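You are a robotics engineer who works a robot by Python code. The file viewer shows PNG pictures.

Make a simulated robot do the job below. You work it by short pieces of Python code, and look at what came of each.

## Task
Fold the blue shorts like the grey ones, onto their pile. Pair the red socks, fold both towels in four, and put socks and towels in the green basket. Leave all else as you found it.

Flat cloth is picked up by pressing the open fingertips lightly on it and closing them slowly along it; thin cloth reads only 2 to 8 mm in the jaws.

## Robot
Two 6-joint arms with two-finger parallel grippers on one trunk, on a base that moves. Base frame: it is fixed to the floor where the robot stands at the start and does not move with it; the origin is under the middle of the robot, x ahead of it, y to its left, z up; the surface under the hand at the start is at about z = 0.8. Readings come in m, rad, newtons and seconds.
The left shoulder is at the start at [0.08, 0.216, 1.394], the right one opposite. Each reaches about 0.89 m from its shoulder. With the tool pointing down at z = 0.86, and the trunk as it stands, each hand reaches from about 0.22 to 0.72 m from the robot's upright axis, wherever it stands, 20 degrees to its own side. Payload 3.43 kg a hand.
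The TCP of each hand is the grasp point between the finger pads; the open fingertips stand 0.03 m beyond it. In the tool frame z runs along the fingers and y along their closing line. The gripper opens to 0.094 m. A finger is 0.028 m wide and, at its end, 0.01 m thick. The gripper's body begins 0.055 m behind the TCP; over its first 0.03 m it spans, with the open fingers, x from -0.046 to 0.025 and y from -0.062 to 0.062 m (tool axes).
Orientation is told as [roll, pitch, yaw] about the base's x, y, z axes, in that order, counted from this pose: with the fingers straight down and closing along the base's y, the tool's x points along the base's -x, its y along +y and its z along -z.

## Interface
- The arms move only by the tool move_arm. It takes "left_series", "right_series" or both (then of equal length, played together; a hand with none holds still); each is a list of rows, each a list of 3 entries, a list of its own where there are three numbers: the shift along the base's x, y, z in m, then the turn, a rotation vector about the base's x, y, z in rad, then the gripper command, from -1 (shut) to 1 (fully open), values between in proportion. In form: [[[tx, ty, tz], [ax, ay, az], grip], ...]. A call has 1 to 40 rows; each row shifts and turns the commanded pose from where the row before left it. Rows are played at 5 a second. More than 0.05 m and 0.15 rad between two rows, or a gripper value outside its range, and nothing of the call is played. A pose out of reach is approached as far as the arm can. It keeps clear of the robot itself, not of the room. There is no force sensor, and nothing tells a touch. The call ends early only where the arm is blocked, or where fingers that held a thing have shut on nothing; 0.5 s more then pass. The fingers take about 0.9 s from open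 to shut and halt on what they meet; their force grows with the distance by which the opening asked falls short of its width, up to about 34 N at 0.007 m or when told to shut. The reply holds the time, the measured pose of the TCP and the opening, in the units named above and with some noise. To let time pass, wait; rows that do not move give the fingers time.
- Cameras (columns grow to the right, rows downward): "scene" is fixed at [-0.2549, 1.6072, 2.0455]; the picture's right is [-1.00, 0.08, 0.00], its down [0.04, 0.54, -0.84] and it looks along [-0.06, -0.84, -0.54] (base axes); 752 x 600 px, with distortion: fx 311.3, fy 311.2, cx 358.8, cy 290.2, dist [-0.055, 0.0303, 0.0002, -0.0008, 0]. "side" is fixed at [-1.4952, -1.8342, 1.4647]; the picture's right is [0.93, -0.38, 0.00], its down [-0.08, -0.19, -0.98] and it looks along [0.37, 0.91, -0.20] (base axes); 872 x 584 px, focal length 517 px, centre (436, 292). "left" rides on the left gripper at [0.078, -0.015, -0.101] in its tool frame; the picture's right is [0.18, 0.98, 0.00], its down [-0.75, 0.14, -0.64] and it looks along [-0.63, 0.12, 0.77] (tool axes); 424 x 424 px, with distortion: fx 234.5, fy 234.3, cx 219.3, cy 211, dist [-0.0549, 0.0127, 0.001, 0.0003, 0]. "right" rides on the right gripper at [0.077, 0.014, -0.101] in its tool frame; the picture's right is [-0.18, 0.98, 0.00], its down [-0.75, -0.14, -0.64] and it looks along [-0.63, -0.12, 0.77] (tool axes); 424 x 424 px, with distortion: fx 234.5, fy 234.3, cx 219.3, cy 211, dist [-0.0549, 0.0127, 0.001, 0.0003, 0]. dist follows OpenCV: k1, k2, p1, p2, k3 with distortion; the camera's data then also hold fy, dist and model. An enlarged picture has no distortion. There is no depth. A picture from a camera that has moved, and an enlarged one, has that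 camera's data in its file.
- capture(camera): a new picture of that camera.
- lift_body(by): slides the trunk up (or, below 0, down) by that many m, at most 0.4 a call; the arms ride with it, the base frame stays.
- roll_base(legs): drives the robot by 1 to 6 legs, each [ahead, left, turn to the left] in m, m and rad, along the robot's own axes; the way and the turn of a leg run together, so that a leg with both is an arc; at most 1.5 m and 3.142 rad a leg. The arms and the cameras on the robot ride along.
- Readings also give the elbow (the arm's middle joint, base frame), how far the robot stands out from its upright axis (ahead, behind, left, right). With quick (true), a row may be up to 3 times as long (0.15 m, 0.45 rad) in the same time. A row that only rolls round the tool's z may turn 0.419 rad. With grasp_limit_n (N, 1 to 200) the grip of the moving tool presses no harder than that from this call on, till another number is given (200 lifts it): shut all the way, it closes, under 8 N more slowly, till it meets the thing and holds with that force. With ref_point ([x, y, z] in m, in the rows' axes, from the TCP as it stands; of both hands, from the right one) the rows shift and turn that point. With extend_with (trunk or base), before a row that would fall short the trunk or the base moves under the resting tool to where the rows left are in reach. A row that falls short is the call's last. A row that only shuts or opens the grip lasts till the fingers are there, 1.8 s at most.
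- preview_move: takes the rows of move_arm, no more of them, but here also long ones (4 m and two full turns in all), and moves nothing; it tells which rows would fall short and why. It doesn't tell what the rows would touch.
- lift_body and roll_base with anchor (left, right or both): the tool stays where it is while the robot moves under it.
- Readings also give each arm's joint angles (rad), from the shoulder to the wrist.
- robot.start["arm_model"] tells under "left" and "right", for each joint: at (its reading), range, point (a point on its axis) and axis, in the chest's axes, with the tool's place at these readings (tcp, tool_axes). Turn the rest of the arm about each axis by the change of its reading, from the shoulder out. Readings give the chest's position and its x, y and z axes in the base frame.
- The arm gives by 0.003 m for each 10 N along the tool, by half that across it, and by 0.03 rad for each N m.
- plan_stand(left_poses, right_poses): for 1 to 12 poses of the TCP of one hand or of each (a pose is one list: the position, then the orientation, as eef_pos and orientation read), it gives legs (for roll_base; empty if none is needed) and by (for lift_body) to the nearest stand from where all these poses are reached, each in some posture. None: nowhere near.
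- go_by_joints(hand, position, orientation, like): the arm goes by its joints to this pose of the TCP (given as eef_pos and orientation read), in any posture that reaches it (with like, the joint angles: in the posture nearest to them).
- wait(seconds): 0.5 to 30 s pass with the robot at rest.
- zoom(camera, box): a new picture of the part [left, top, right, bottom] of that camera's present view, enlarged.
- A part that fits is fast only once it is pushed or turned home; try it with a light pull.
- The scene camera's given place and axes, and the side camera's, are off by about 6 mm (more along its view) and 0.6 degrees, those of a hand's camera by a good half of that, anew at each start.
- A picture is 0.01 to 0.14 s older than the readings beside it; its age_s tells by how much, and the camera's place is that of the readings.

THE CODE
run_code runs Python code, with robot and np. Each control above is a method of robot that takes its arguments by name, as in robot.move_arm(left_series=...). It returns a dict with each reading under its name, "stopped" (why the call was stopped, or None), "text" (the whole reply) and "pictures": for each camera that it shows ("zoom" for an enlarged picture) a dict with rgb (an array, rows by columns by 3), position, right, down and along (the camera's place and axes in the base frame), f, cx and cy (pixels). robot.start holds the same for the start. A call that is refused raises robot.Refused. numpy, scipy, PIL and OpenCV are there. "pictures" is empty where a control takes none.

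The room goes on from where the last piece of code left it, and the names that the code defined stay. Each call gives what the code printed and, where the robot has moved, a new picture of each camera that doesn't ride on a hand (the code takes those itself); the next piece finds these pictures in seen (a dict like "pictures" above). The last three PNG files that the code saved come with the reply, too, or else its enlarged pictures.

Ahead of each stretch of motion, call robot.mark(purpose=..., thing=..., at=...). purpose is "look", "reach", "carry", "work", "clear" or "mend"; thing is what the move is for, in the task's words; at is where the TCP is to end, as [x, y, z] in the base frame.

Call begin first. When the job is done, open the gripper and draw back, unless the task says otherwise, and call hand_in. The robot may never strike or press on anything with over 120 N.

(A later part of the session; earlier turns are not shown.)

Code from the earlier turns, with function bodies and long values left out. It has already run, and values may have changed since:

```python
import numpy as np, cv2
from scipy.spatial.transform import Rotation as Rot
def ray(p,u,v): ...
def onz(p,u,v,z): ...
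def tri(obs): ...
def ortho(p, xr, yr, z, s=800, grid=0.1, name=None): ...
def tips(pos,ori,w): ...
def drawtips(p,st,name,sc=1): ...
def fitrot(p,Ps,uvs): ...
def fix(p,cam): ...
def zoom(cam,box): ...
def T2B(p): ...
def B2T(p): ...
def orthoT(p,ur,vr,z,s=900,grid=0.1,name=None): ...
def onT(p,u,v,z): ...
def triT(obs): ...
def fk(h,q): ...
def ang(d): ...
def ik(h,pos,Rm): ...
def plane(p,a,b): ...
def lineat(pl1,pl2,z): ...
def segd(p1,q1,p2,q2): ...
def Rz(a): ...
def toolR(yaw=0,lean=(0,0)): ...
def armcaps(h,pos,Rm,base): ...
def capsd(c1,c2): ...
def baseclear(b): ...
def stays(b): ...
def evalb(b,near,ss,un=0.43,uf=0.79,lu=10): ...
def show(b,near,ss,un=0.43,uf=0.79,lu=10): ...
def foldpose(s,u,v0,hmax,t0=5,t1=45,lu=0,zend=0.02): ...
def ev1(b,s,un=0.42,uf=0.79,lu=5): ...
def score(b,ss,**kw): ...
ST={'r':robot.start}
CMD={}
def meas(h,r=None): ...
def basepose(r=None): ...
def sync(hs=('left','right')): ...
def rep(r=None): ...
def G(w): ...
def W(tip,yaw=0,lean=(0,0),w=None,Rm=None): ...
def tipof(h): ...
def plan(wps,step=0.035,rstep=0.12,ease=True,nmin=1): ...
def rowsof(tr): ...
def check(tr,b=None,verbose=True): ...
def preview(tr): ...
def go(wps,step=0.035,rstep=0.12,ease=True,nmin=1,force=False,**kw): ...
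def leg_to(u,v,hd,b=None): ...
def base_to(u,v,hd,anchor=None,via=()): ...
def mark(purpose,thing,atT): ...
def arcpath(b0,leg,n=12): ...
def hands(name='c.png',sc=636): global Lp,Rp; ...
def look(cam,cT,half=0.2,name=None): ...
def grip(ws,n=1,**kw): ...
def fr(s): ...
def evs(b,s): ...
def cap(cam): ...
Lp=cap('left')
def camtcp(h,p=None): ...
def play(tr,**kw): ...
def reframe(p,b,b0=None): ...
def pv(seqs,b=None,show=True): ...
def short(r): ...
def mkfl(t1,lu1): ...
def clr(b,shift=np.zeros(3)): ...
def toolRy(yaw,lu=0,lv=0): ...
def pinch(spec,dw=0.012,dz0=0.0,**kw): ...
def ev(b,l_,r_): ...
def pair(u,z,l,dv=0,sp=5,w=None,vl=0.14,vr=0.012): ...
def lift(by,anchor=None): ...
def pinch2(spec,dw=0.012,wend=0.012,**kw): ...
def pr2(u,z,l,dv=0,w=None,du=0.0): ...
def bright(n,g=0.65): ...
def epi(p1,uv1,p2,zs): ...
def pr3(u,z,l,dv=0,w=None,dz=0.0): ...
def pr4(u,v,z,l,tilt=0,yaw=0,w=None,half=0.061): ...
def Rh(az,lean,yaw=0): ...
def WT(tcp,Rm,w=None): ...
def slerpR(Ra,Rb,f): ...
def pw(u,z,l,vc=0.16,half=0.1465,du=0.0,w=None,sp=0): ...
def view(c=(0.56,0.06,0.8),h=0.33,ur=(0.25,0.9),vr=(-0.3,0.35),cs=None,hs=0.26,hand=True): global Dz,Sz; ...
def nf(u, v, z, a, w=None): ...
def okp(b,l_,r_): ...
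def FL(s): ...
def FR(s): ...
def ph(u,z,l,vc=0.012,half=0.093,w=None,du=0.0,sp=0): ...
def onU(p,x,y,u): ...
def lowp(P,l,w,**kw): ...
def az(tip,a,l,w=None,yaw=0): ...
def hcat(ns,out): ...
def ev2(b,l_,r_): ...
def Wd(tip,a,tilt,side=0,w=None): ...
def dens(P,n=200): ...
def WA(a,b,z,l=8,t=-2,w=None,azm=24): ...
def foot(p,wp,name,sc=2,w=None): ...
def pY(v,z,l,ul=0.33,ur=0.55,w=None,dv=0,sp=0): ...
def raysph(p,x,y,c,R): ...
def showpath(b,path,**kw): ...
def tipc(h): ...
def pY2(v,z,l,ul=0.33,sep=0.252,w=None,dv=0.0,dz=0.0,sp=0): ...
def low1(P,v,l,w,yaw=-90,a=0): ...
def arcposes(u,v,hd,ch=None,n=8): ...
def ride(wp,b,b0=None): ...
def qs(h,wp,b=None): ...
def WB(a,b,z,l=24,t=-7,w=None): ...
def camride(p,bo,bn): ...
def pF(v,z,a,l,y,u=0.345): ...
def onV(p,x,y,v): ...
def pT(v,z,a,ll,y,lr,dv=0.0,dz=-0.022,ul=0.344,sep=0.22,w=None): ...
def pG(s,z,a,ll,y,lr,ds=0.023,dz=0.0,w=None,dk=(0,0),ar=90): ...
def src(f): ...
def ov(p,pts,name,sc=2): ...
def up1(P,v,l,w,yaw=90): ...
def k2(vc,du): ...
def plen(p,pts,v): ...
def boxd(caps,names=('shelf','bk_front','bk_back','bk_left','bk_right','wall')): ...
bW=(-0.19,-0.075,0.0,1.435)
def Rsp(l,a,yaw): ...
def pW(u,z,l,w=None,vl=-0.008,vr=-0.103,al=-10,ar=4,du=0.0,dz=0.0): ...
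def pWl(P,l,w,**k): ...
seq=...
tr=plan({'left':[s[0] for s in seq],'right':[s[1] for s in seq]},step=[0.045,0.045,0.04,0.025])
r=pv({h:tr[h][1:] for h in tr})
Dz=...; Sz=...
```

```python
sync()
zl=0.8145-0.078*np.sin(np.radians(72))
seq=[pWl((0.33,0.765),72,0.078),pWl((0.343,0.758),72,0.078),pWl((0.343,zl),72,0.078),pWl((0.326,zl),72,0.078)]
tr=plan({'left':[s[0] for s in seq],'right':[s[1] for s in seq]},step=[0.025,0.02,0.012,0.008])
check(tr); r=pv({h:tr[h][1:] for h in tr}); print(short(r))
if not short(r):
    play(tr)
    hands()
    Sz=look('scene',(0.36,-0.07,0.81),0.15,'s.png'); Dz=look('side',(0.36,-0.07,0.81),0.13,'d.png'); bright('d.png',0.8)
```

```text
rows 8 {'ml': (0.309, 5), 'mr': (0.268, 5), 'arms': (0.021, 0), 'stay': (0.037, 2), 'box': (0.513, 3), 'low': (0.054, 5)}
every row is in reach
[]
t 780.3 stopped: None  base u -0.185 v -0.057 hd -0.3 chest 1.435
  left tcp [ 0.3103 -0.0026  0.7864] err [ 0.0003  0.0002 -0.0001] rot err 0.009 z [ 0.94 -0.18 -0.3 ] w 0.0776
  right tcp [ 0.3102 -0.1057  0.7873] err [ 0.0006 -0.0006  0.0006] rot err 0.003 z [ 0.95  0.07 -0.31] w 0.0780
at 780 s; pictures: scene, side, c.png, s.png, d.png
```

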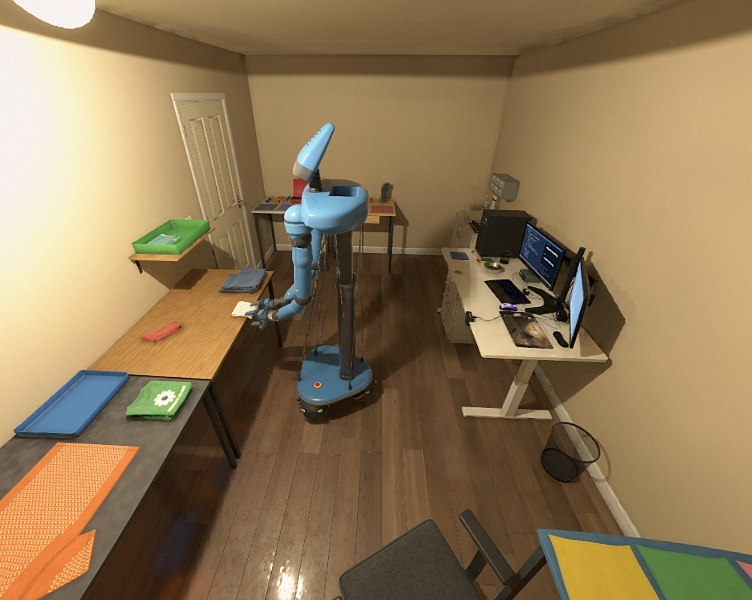

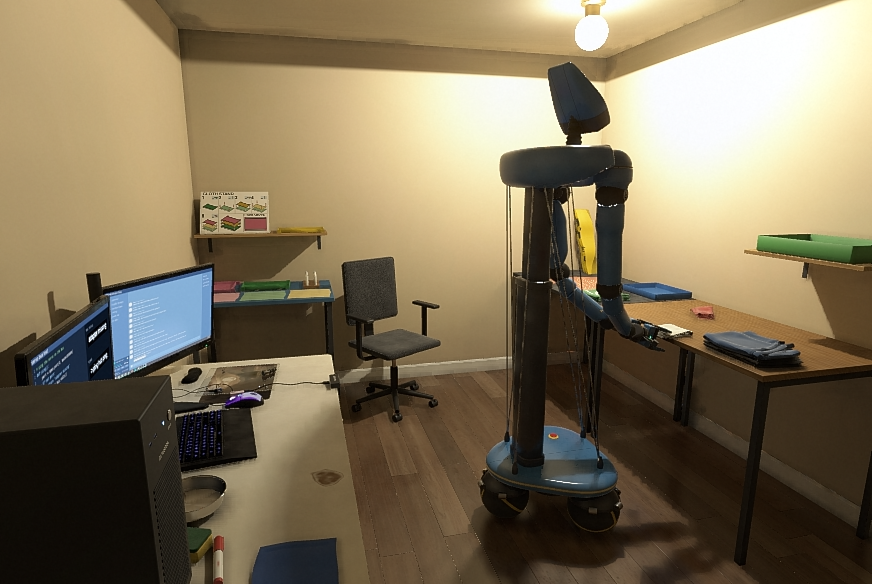

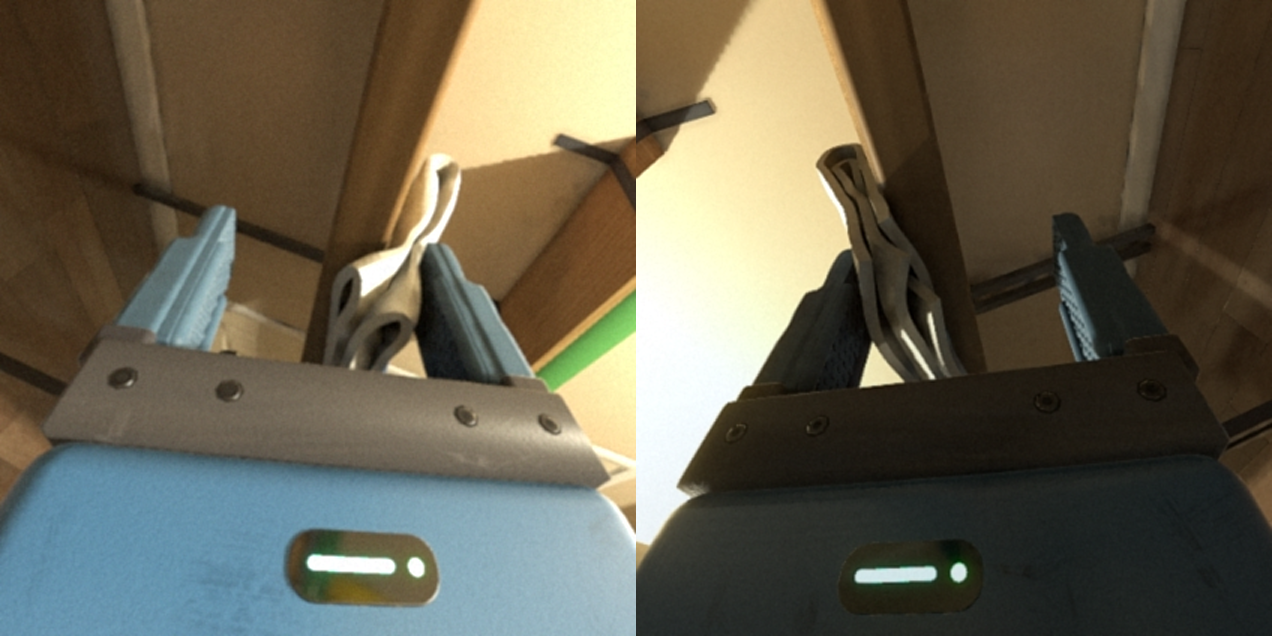

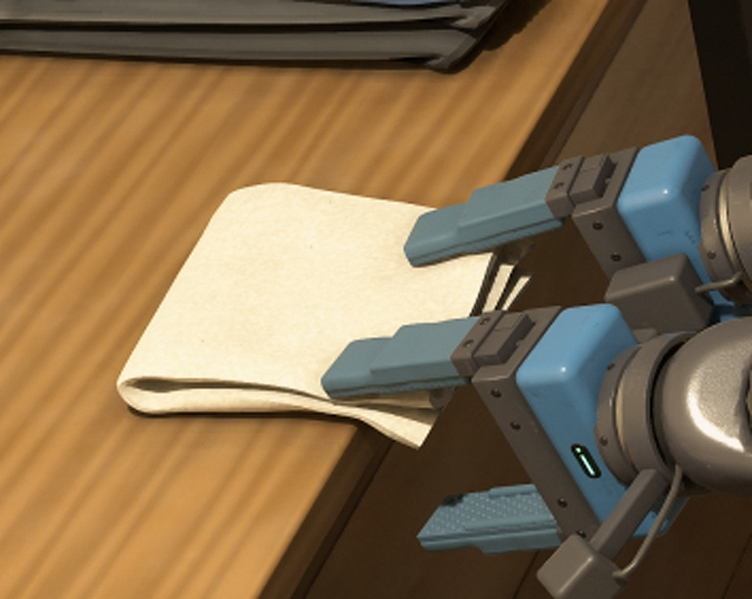

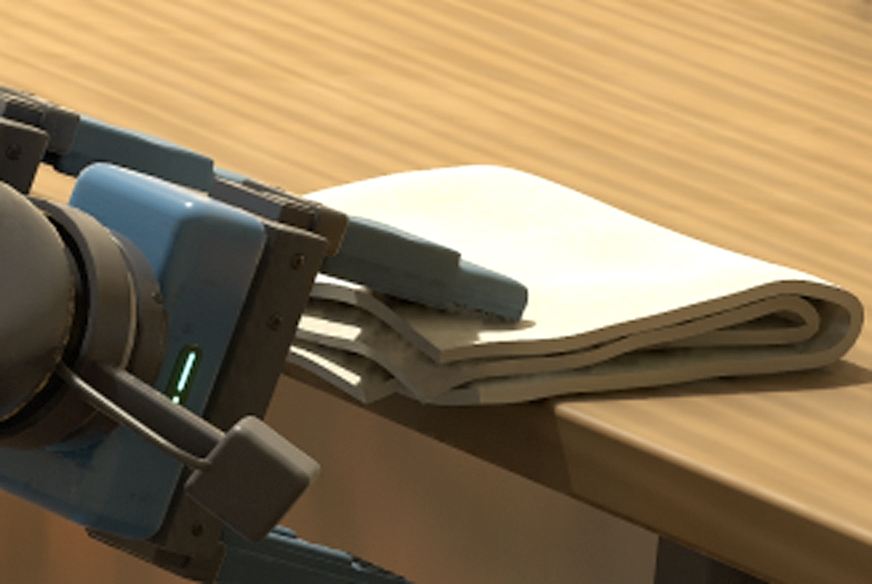

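```python
seq=[pWl(P,72,w) for P,w in [((0.334,0.764),0.076),((0.337,0.780),0.063),((0.335,0.794),0.05),((0.337,0.804),0.04)]]
tr=plan({'left':[s[0] for s in seq],'right':[s[1] for s in seq]},step=[0.018,0.012,0.012,0.012])
check(tr); r=pv({h:tr[h][1:] for h in tr}); print(short(r))
if not short(r):
    play(tr)
    hands()
    Dz=look('side',(0.36,-0.07,0.81),0.13,'d.png'); bright('d.png',0.8)
```

```text
rows 5 {'ml': (0.358, 0), 'mr': (0.317, 0), 'arms': (0.022, 5), 'stay': (0.038, 3), 'box': (0.504, 5), 'low': (0.069, 1)}
every row is in reach
[]
t 781.8 stopped: None  base u -0.186 v -0.057 hd -0.3 chest 1.435
  left tcp [ 0.3149 -0.0023  0.832 ] err [-0.0002  0.0004 -0.0002] rot err 0.005 z [ 0.94 -0.18 -0.3 ] w 0.0580
  right tcp [ 0.3148 -0.1057  0.8325] err [ 0.     -0.0006  0.0002] rot err 0.004 z [ 0.95  0.07 -0.31] w 0.0580
at 783 s; pictures: scene, side, c.png, d.png
```

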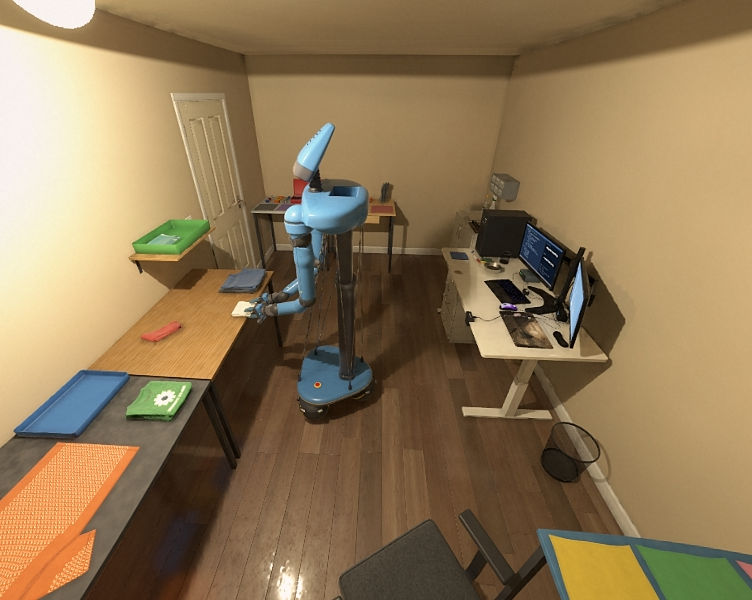

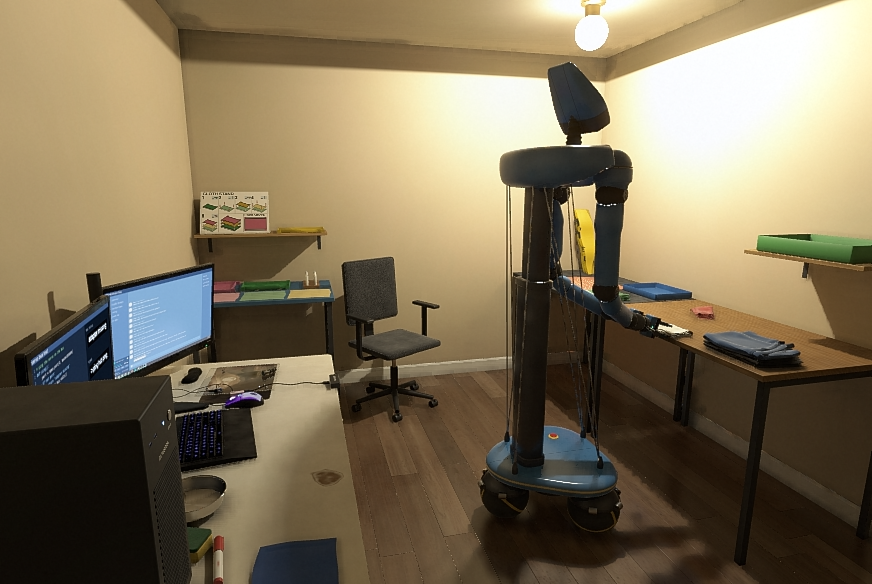

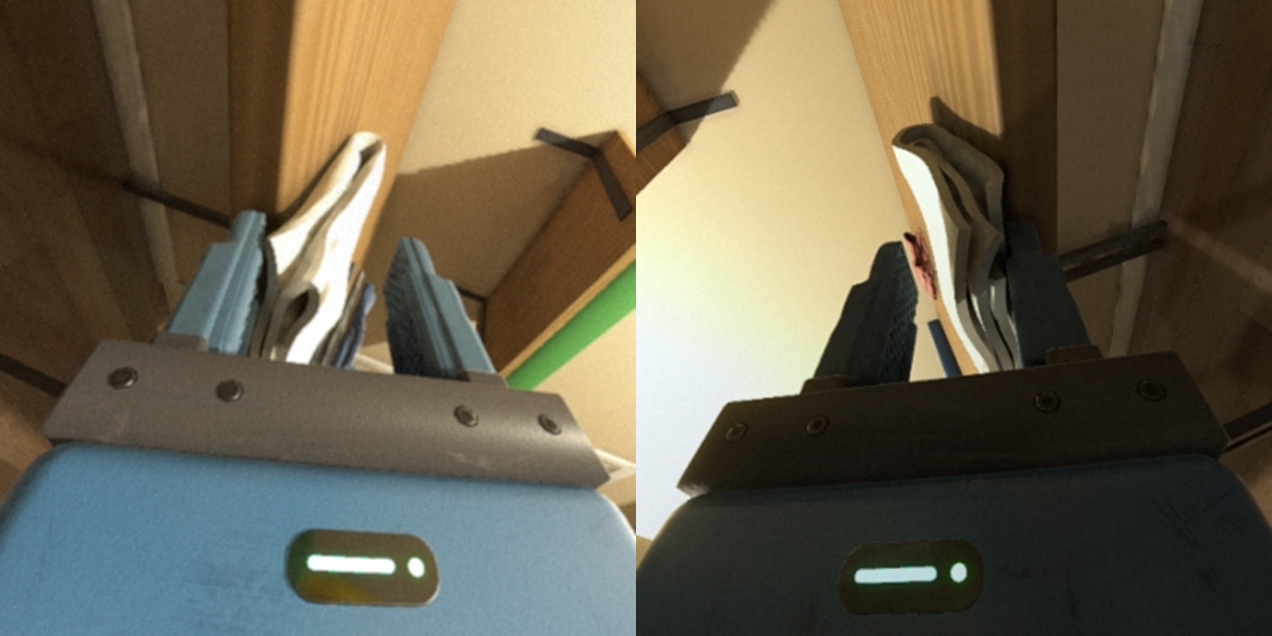

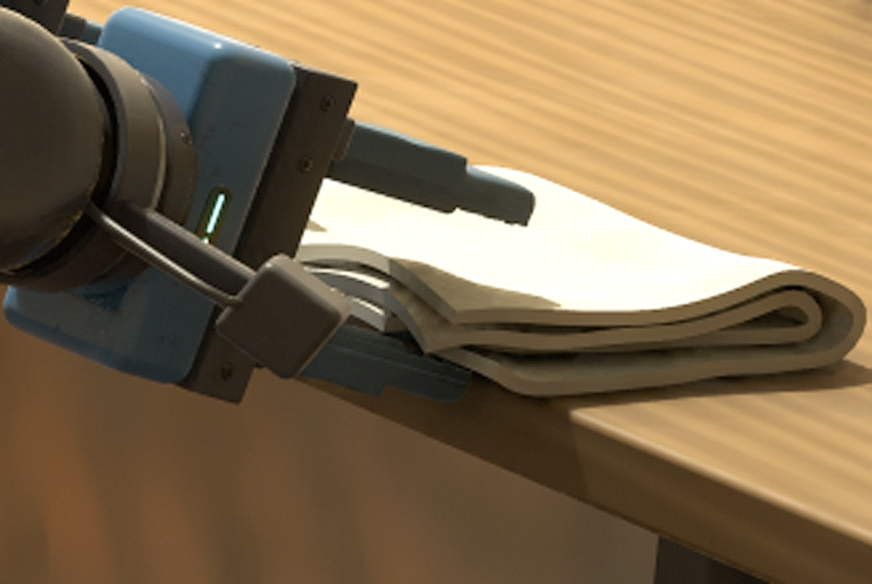

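```python
grip({'left':0.0,'right':0.0},grasp_limit_n=14)
bB=(0.145,-0.28,np.radians(-10),1.435); kW=dict(vl=-0.405,vr=-0.500)
print(baseclear(bB))
for nm,k in [('over',pW(0.90,1.39,68,**kW)),('down',pW(0.992,1.293,60,**kW)),('mid',pW(0.96,1.25,57,**kW)),('end',pW(0.917,1.212,54,**kW)),('out',pW(0.891,1.218,41,**kW))]:
    print(nm,ev2(bB,*k),qs('left',k[0],bB),qs('right',k[1],bB))
mark('carry','white towel',(0.90,-0.40,1.23))
seq=[pW(0.362,0.868,69),pW(0.388,0.97,66),pW(0.41,1.15,68),pW(0.425,1.30,71),pW(0.433,1.40,73)]
tr=plan({'left':[s[0] for s in seq],'right':[s[1] for s in seq]},step=[0.022,0.03,0.042,0.042,0.04])
check(tr); r=pv({h:tr[h][1:] for h in tr}); print(short(r))
if not short(r) and min(ST['r']['left_grip_width'],ST['r']['right_grip_width'])>0.008:
    play(tr)
hands()
Sz=look('scene',(0.44,-0.05,1.35),0.16,'s.png');Dz=look('side',(0.44,-0.05,1.35),0.14,'d.png'); bright('d.png',0.7)
```

```text
t 785.0 stopped: None  base u -0.185 v -0.057 hd -0.3 chest 1.435
  left tcp [ 0.3155 -0.0025  0.8318] err [ 0.0004  0.0003 -0.0004] rot err 0.007 z [ 0.94 -0.17 -0.3 ] w 0.0108
  right tcp [ 0.3156 -0.1054  0.8318] err [ 0.0009 -0.0003 -0.0005] rot err 0.008 z [ 0.95  0.07 -0.31] w 0.0120
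0.031120025399061578
over {'m': (0.61, 0.6), 'arms': 0.022, 'stay': (0.198, 0.084), 'box': (0.108, 0.108), 'low': (0.296, 0.29)} (array([-0.41,  0.88,  1.67,  0.38,  1.4 ,  1.28]), 0.61, 0.512) (array([ 0.15,  0.86,  1.73,  0.09,  1.4 , -1.59]), 0.6, 0.499)
down {'m': (0.66, 0.64), 'arms': 0.022, 'stay': (0.205, 0.084), 'box': (0.057, 0.042), 'low': (0.322, 0.324)} (array([-0.31,  0.96,  1.21,  0.27,  1.15,  1.21]), 0.86, 0.602) (array([ 0.16,  0.97,  1.2 ,  0.09,  1.13, -1.62]), 0.88, 0.604)
mid {'m': (0.8, 0.81), 'arms': 0.022, 'stay': (0.203, 0.084), 'box': (0.048, 0.017), 'low': (0.289, 0.287)} (array([-0.34,  0.85,  1.33,  0.27,  1.21,  1.19]), 0.8, 0.582) (array([ 0.16,  0.85,  1.34,  0.09,  1.2 , -1.61]), 0.81, 0.58)
end {'m': (0.72, 0.73), 'arms': 0.022, 'stay': (0.197, 0.084), 'box': (0.008, 0.005), 'low': (0.255, 0.25)} (array([-0.37,  0.73,  1.47,  0.28,  1.29,  1.17]), 0.72, 0.554) (array([ 0.16,  0.72,  1.5 ,  0.09,  1.28, -1.61]), 0.73, 0.548)
out {'m': (0.44, 0.43), 'arms': 0.022, 'stay': (0.201, 0.084), 'box': (0.002, 0.002), 'low': (0.279, 0.276)} (array([-0.36,  0.82,  1.46,  0.18,  1.56,  1.17]), 0.44, 0.557) (array([ 0.16,  0.81,  1.48,  0.08,  1.58, -1.58]), 0.43, 0.553)
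rows 18 {'ml': (0.233, 16), 'mr': (0.27, 16), 'arms': (0.022, 18), 'stay': (0.038, 0), 'box': (0.314, 14), 'low': (0.078, 2)}
every row is in reach
[]
t 789.1 stopped: None  base u -0.186 v -0.057 hd -0.3 chest 1.435
  left tcp [ 0.4051 -0.0025  1.4084] err [ 0.0003  0.0003 -0.0002] rot err 0.004 z [ 0.94 -0.18 -0.29] w 0.0108
  right tcp [ 0.4054 -0.1058  1.4085] err [ 0.001  -0.0007 -0.0002] rot err 0.004 z [ 0.95  0.07 -0.29] w 0.0116
at 789 s; pictures: scene, side, c.png, s.png, d.png
```

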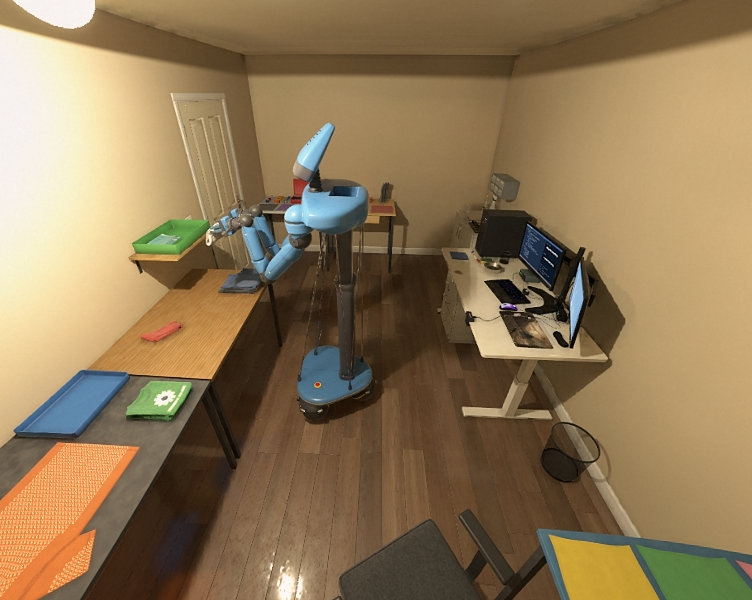

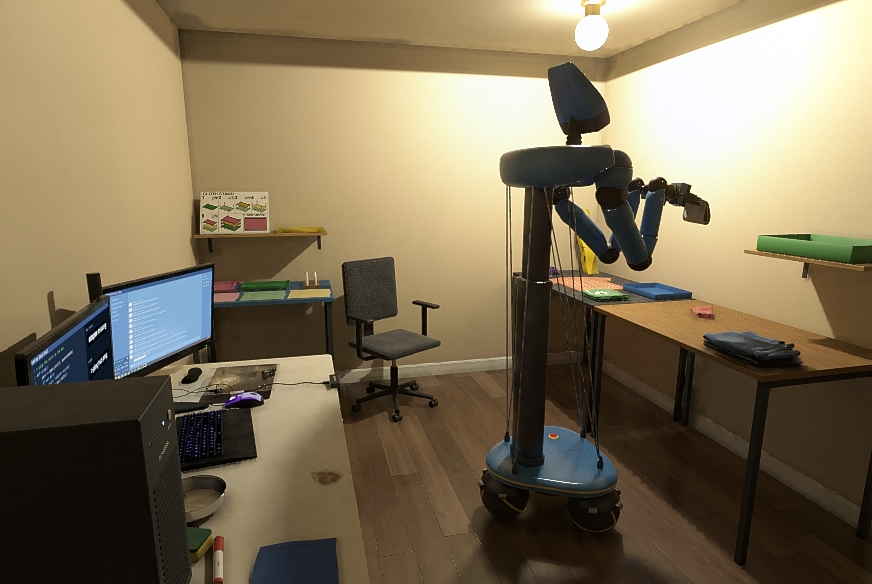

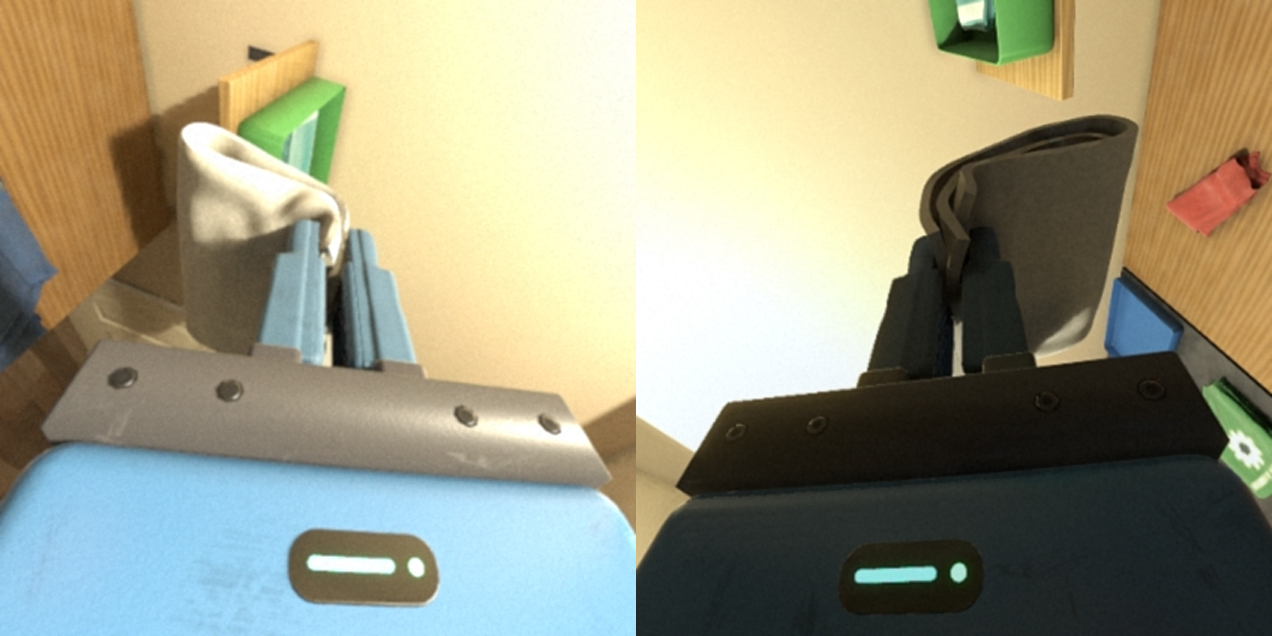

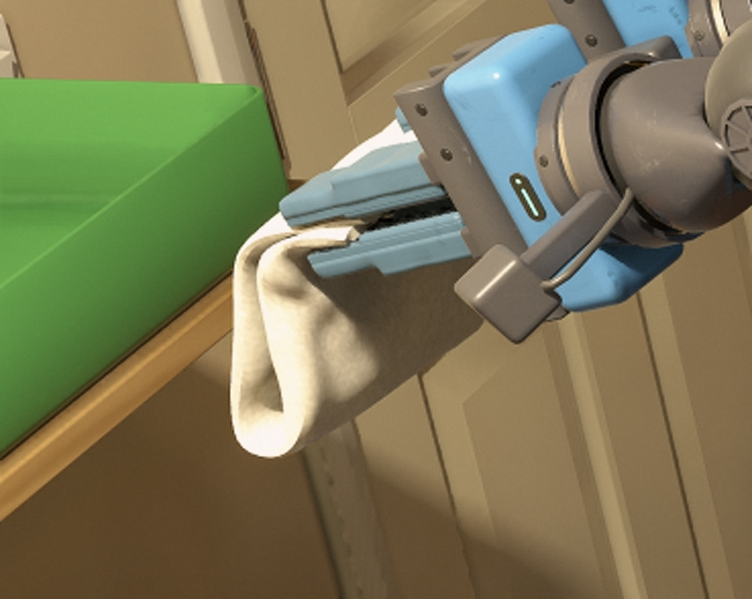

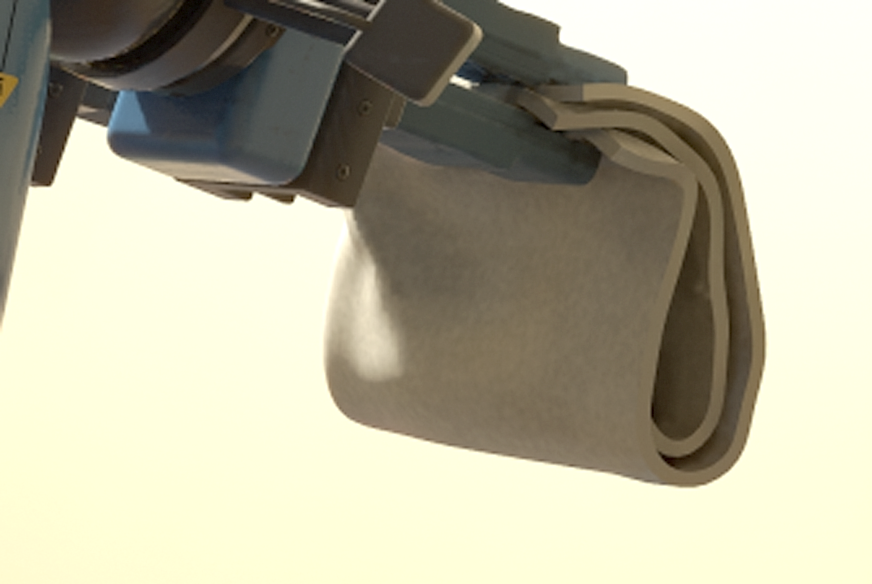

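```python
print('bottom L',triT([(Lp,195/1.5,124/1.5),(Sz,268,457)]),'bottom R',triT([(Rp,(1133-636)/1.5,120/1.5),(Dz,692,486)]))
print('ear R',triT([(Rp,(969-636)/1.5,176/1.5),(Dz,622,163)]))
for b in arcposes(0.143,-0.278,-10,n=4):
    print(np.round(b,2),ev2(b,ride(CMD['left'],b),ride(CMD['right'],b)),round(baseclear(b),3))
base_to(0.143,-0.278,-10)
hands()
```

```text
bottom L (array([0.4654, 0.0153, 1.3158]), array([0.0044, 0.0044])) bottom R (array([ 0.4585, -0.1326,  1.3001]), array([0.0008, 0.0008]))
ear R (array([ 0.4142, -0.1464,  1.3914]), array([0.0018, 0.0018]))
[-0.19 -0.06 -0.01  1.44] {'m': (0.25, 0.28), 'arms': 0.022, 'stay': (0.193, 0.083), 'box': (0.354, 0.338), 'low': (0.365, 0.323)} 0.39
[-0.1  -0.11 -0.05  1.44] {'m': (0.25, 0.28), 'arms': 0.022, 'stay': (0.193, 0.083), 'box': (0.263, 0.265), 'low': (0.325, 0.269)} 0.303
[-0.02 -0.16 -0.09  1.44] {'m': (0.25, 0.28), 'arms': 0.022, 'stay': (0.193, 0.083), 'box': (0.196, 0.202), 'low': (0.289, 0.239)} 0.218
[ 0.06 -0.22 -0.13  1.44] {'m': (0.25, 0.28), 'arms': 0.022, 'stay': (0.193, 0.083), 'box': (0.149, 0.155), 'low': (0.252, 0.23)} 0.128
[ 0.14 -0.28 -0.17  1.44] {'m': (0.25, 0.28), 'arms': 0.022, 'stay': (0.193, 0.083), 'box': (0.134, 0.134), 'low': (0.23, 0.23)} 0.034
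t 793.4 stopped: None  base u 0.148 v -0.280 hd -9.6 chest 1.435
  left tcp [ 0.7374 -0.3179  1.4085] err [0. 0. 0.] rot err 0.000 z [ 0.9  -0.33 -0.29] w 0.0108
  right tcp [ 0.7203 -0.4196  1.4086] err [0. 0. 0.] rot err 0.000 z [ 0.95 -0.09 -0.29] w 0.0116
at 794 s; pictures: scene, side, c.png
```

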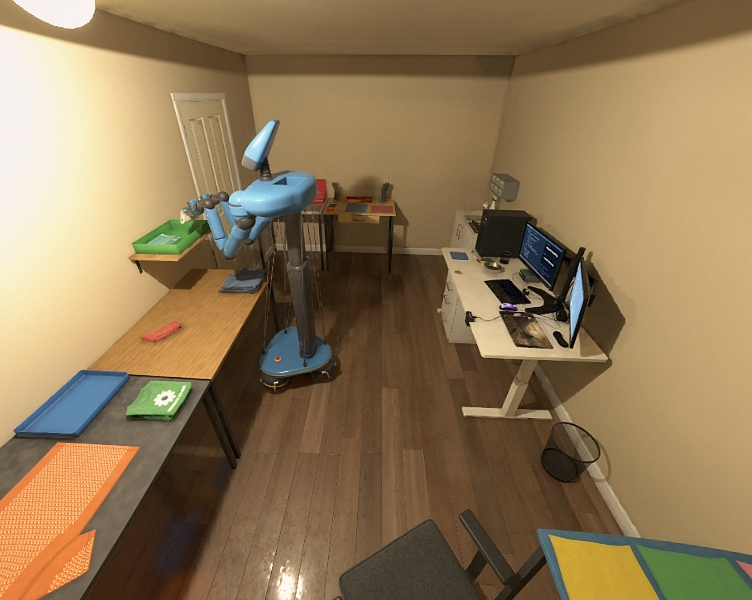

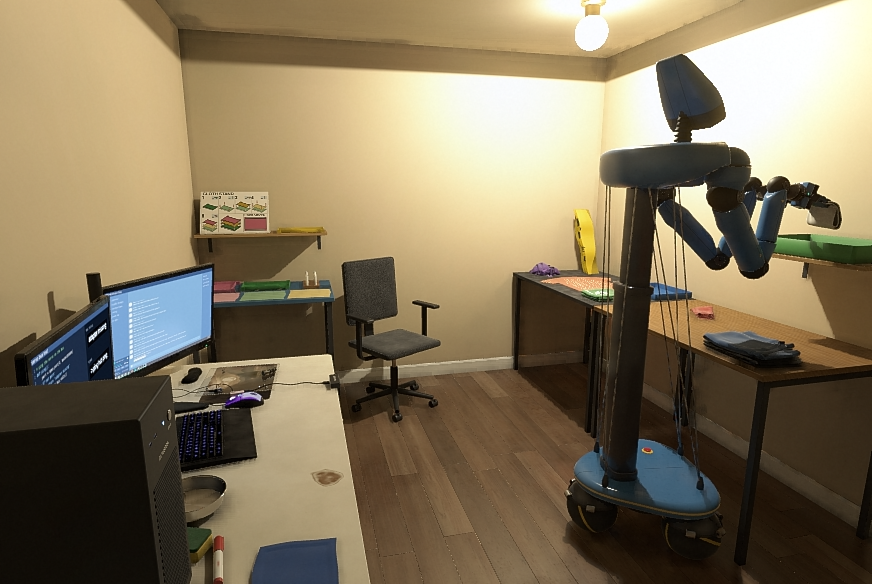

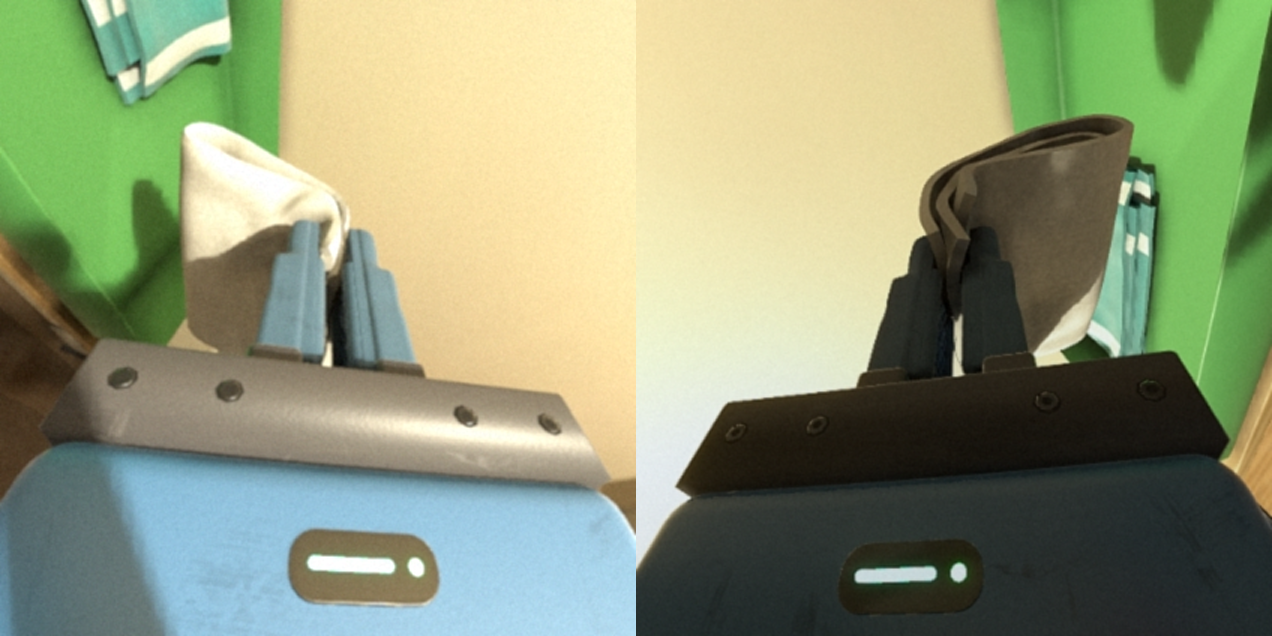

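```python
kW=dict(vl=-0.407,vr=-0.502)
seq=[pW(0.90,1.39,68,vl=-0.385,vr=-0.480,al=-13,ar=1,du=-0.005),pW(0.975,1.345,63,**kW),pW(0.99,1.29,60,**kW)]
tr=plan({'left':[s[0] for s in seq],'right':[s[1] for s in seq]},step=[0.035,0.03,0.018])
check(tr); r=pv({h:tr[h][1:] for h in tr}); print(short(r))
print([round(np.linalg.norm((a[0]+0.03*a[1][:,2])-(b[0]+0.03*b[1][:,2])),4) for a,b in zip(tr['left'],tr['right'])])
if not short(r):
    play(tr)
    hands()
    Sz=look('scene',(0.92,-0.42,1.24),0.2,'s.png')
```

```text
rows 12 {'ml': (0.232, 0), 'mr': (0.278, 0), 'arms': (0.022, 12), 'stay': (0.083, 0), 'box': (0.038, 12), 'low': (0.3, 0)}
every row is in reach
[]
[0.0957, 0.0956, 0.0954, 0.0953, 0.0952, 0.0951, 0.0951, 0.095, 0.095, 0.095, 0.095, 0.095, 0.095]
t 796.6 stopped: None  base u 0.148 v -0.280 hd -9.6 chest 1.435
  left tcp [ 0.9652 -0.403   1.3035] err [ 0.0008 -0.0012 -0.0013] rot err 0.002 z [ 0.85 -0.17 -0.49] w 0.0108
  right tcp [ 0.965  -0.505   1.3034] err [ 0.0009 -0.0009 -0.0016] rot err 0.002 z [ 0.86  0.07 -0.5 ] w 0.0112
at 797 s; pictures: scene, side, c.png, s.png
```

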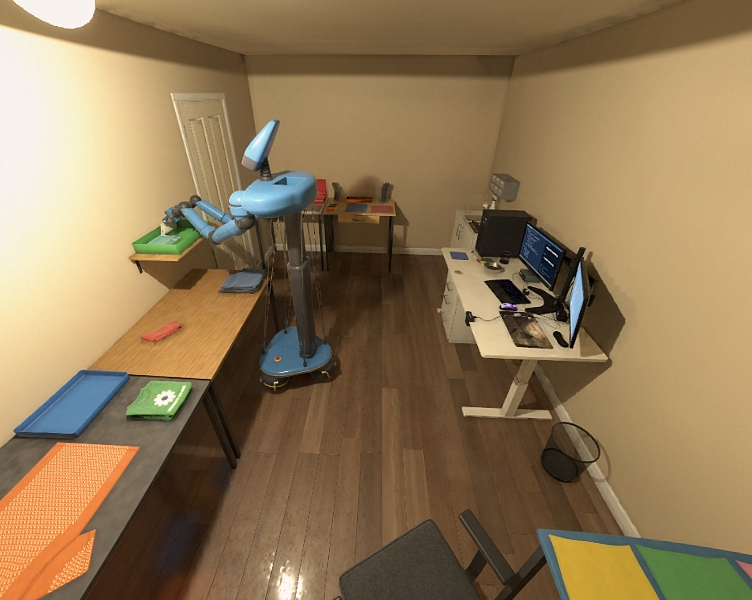

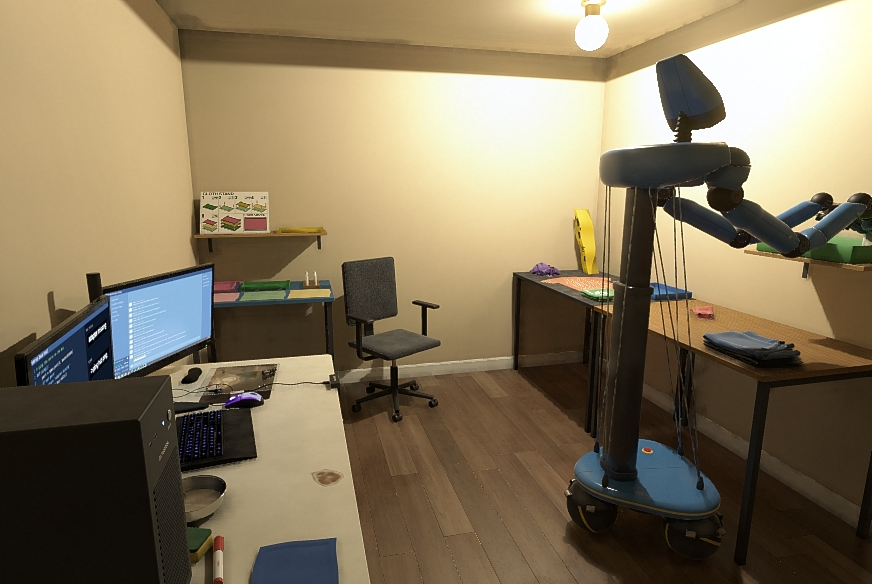

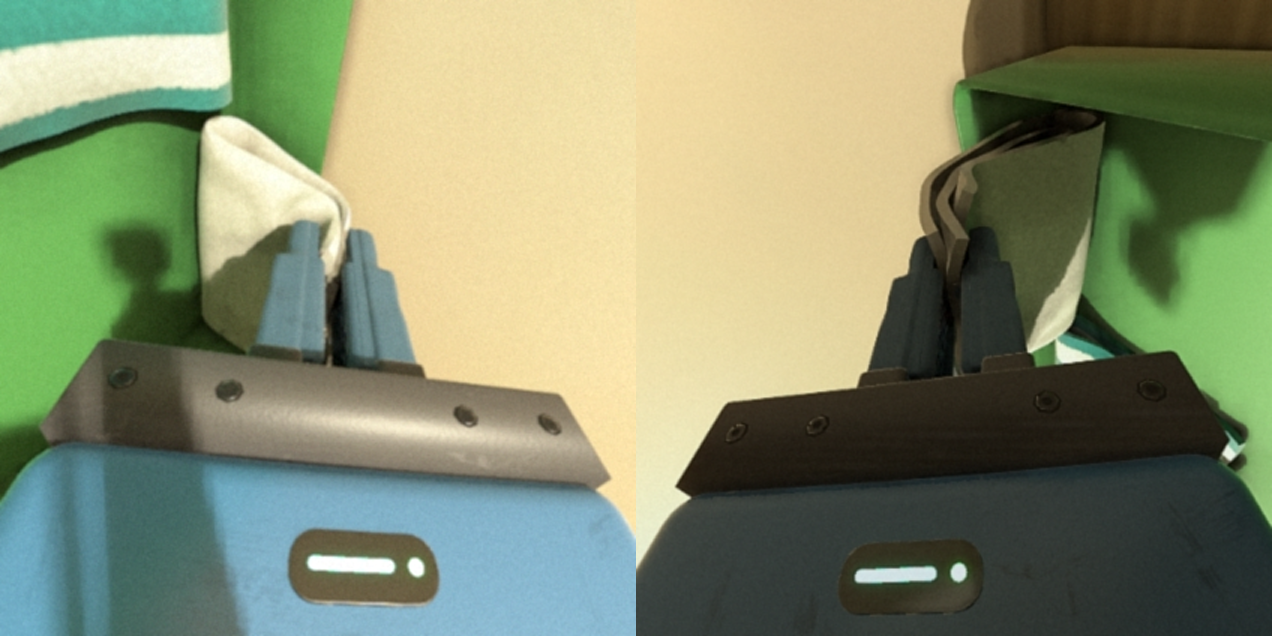

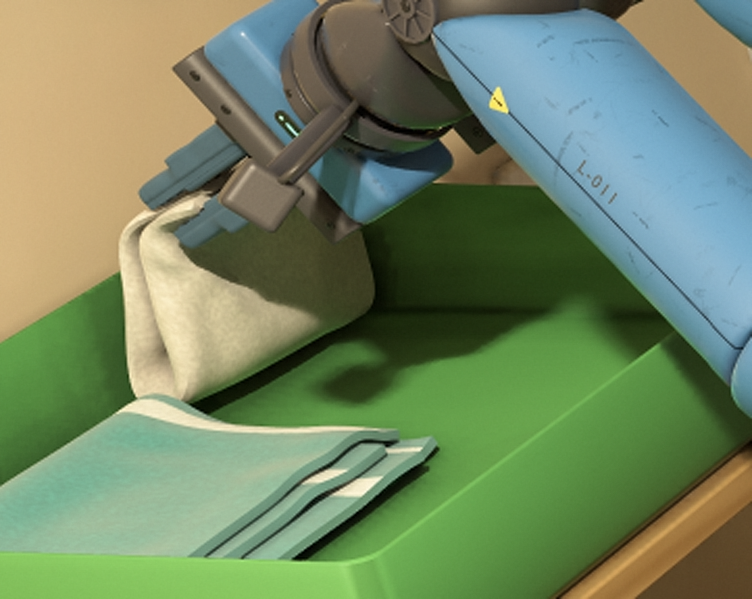

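```python
rim=[onT(Rp,(x-636)/1.5,y/1.5,1.2475) for x,y in [(1268,139),(1100,108),(975,88)]]; print(rim)
seq=[pW(0.983,1.270,59,**kW),pW(0.960,1.250,57,**kW),pW(0.937,1.230,55,**kW),pW(0.919,1.212,53,**kW)]
tr=plan({'left':[s[0] for s in seq],'right':[s[1] for s in seq]},step=0.014)
check(tr); r=pv({h:tr[h][1:] for h in tr}); print(short(r))
if not short(r) and max(p[1] for p in rim)<-0.544:
    play(tr)
    hands()
    Sz=look('scene',(0.92,-0.42,1.22),0.2,'s.png')
```

```text
[array([ 0.9105, -0.5562,  1.2475]), array([ 0.9566, -0.5565,  1.2475]), array([ 1.027 , -0.5568,  1.2475])]
rows 9 {'ml': (0.672, 0), 'mr': (0.698, 0), 'arms': (0.022, 9), 'stay': (0.084, 9), 'box': (0.005, 9), 'low': (0.326, 9)}
every row is in reach
[]
t 799.2 stopped: None  base u 0.148 v -0.280 hd -9.6 chest 1.435
  left tcp [ 0.8961 -0.4032  1.2296] err [ 0.0007 -0.0015 -0.0002] rot err 0.006 z [ 0.79 -0.17 -0.59] w 0.0108
  right tcp [ 0.8961 -0.5054  1.2296] err [ 0.001  -0.0013 -0.0004] rot err 0.005 z [ 0.8   0.07 -0.6 ] w 0.0112
at 799 s; pictures: scene, side, c.png, s.png
```

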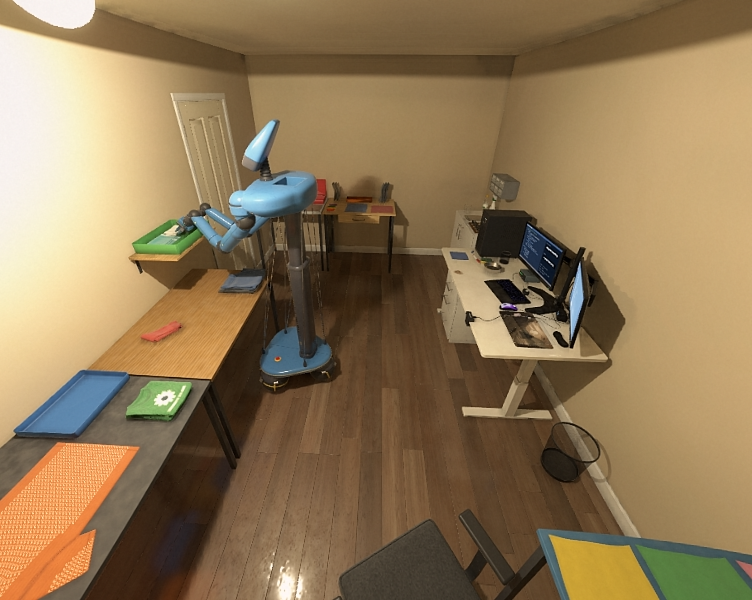

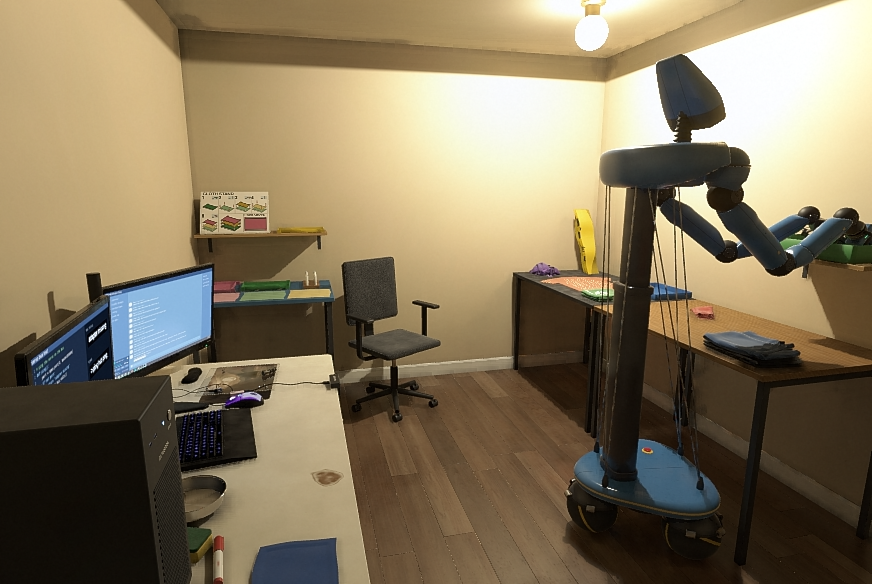

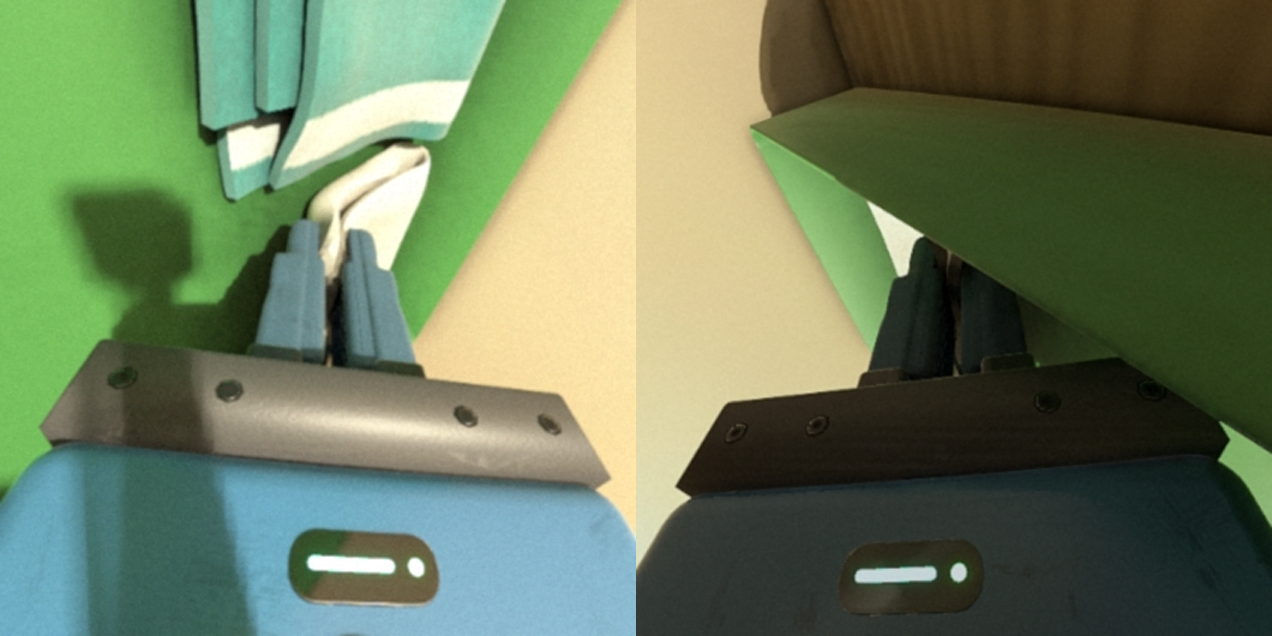

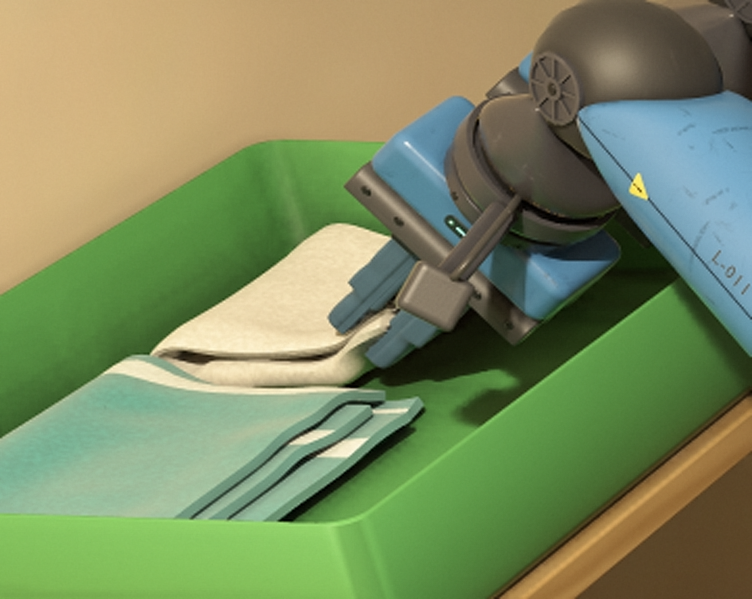

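```python
mark('clear','white towel',(0.76,-0.38,1.35))
seq=[pW(0.906,1.214,46,0.036,**kW),pW(0.891,1.218,40,0.036,**kW),pW(0.882,1.25,41,0.038,**kW),pW(0.855,1.31,52,0.044,vl=-0.395,vr=-0.502),pW(0.78,1.335,64,0.052,vl=-0.35,vr=-0.50)]
CM=dict(CMD)
for h in CMD: CMD[h]=(CMD[h][0],CMD[h][1],0.036)
tr=plan({'left':[s[0] for s in seq],'right':[s[1] for s in seq]},step=[0.012,0.012,0.025,0.035,0.035])
for h in CM: CMD[h]=CM[h]
check(tr); r=pv({h:tr[h][1:] for h in tr}); print(short(r))
if not short(r):
    grip({'left':0.036,'right':0.036})
    play(tr)
    hands()
    Sz=look('scene',(0.92,-0.36,1.21),0.24,'s.png')
    Sk=look('scene',(0.8,0.19,0.81),0.16,'k.png')
```

```text
rows 10 {'ml': (0.333, 9), 'mr': (0.319, 6), 'arms': (0.022, 4), 'stay': (0.084, 10), 'box': (0.003, 2), 'low': (0.292, 10)}
every row is in reach
[]
t 800.4 stopped: None  base u 0.148 v -0.280 hd -9.6 chest 1.435
  left tcp [ 0.8962 -0.4024  1.2296] err [ 0.0008 -0.0006 -0.0002] rot err 0.006 z [ 0.79 -0.17 -0.59] w 0.0356
  right tcp [ 0.8963 -0.505   1.2289] err [ 0.0012 -0.0009 -0.0011] rot err 0.004 z [ 0.8   0.07 -0.6 ] w 0.0364
t 802.9 stopped: None  base u 0.148 v -0.280 hd -9.6 chest 1.435
  left tcp [ 0.7541 -0.3454  1.3473] err [ 0.0006 -0.0007 -0.0007] rot err 0.002 z [ 0.88 -0.17 -0.43] w 0.0508
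  right tcp [ 0.7536 -0.5028  1.3473] err [ 0.0005 -0.0007 -0.0008] rot err 0.004 z [ 0.9   0.07 -0.44] w 0.0524
at 803 s; pictures: scene, side, c.png, s.png, k.png
```

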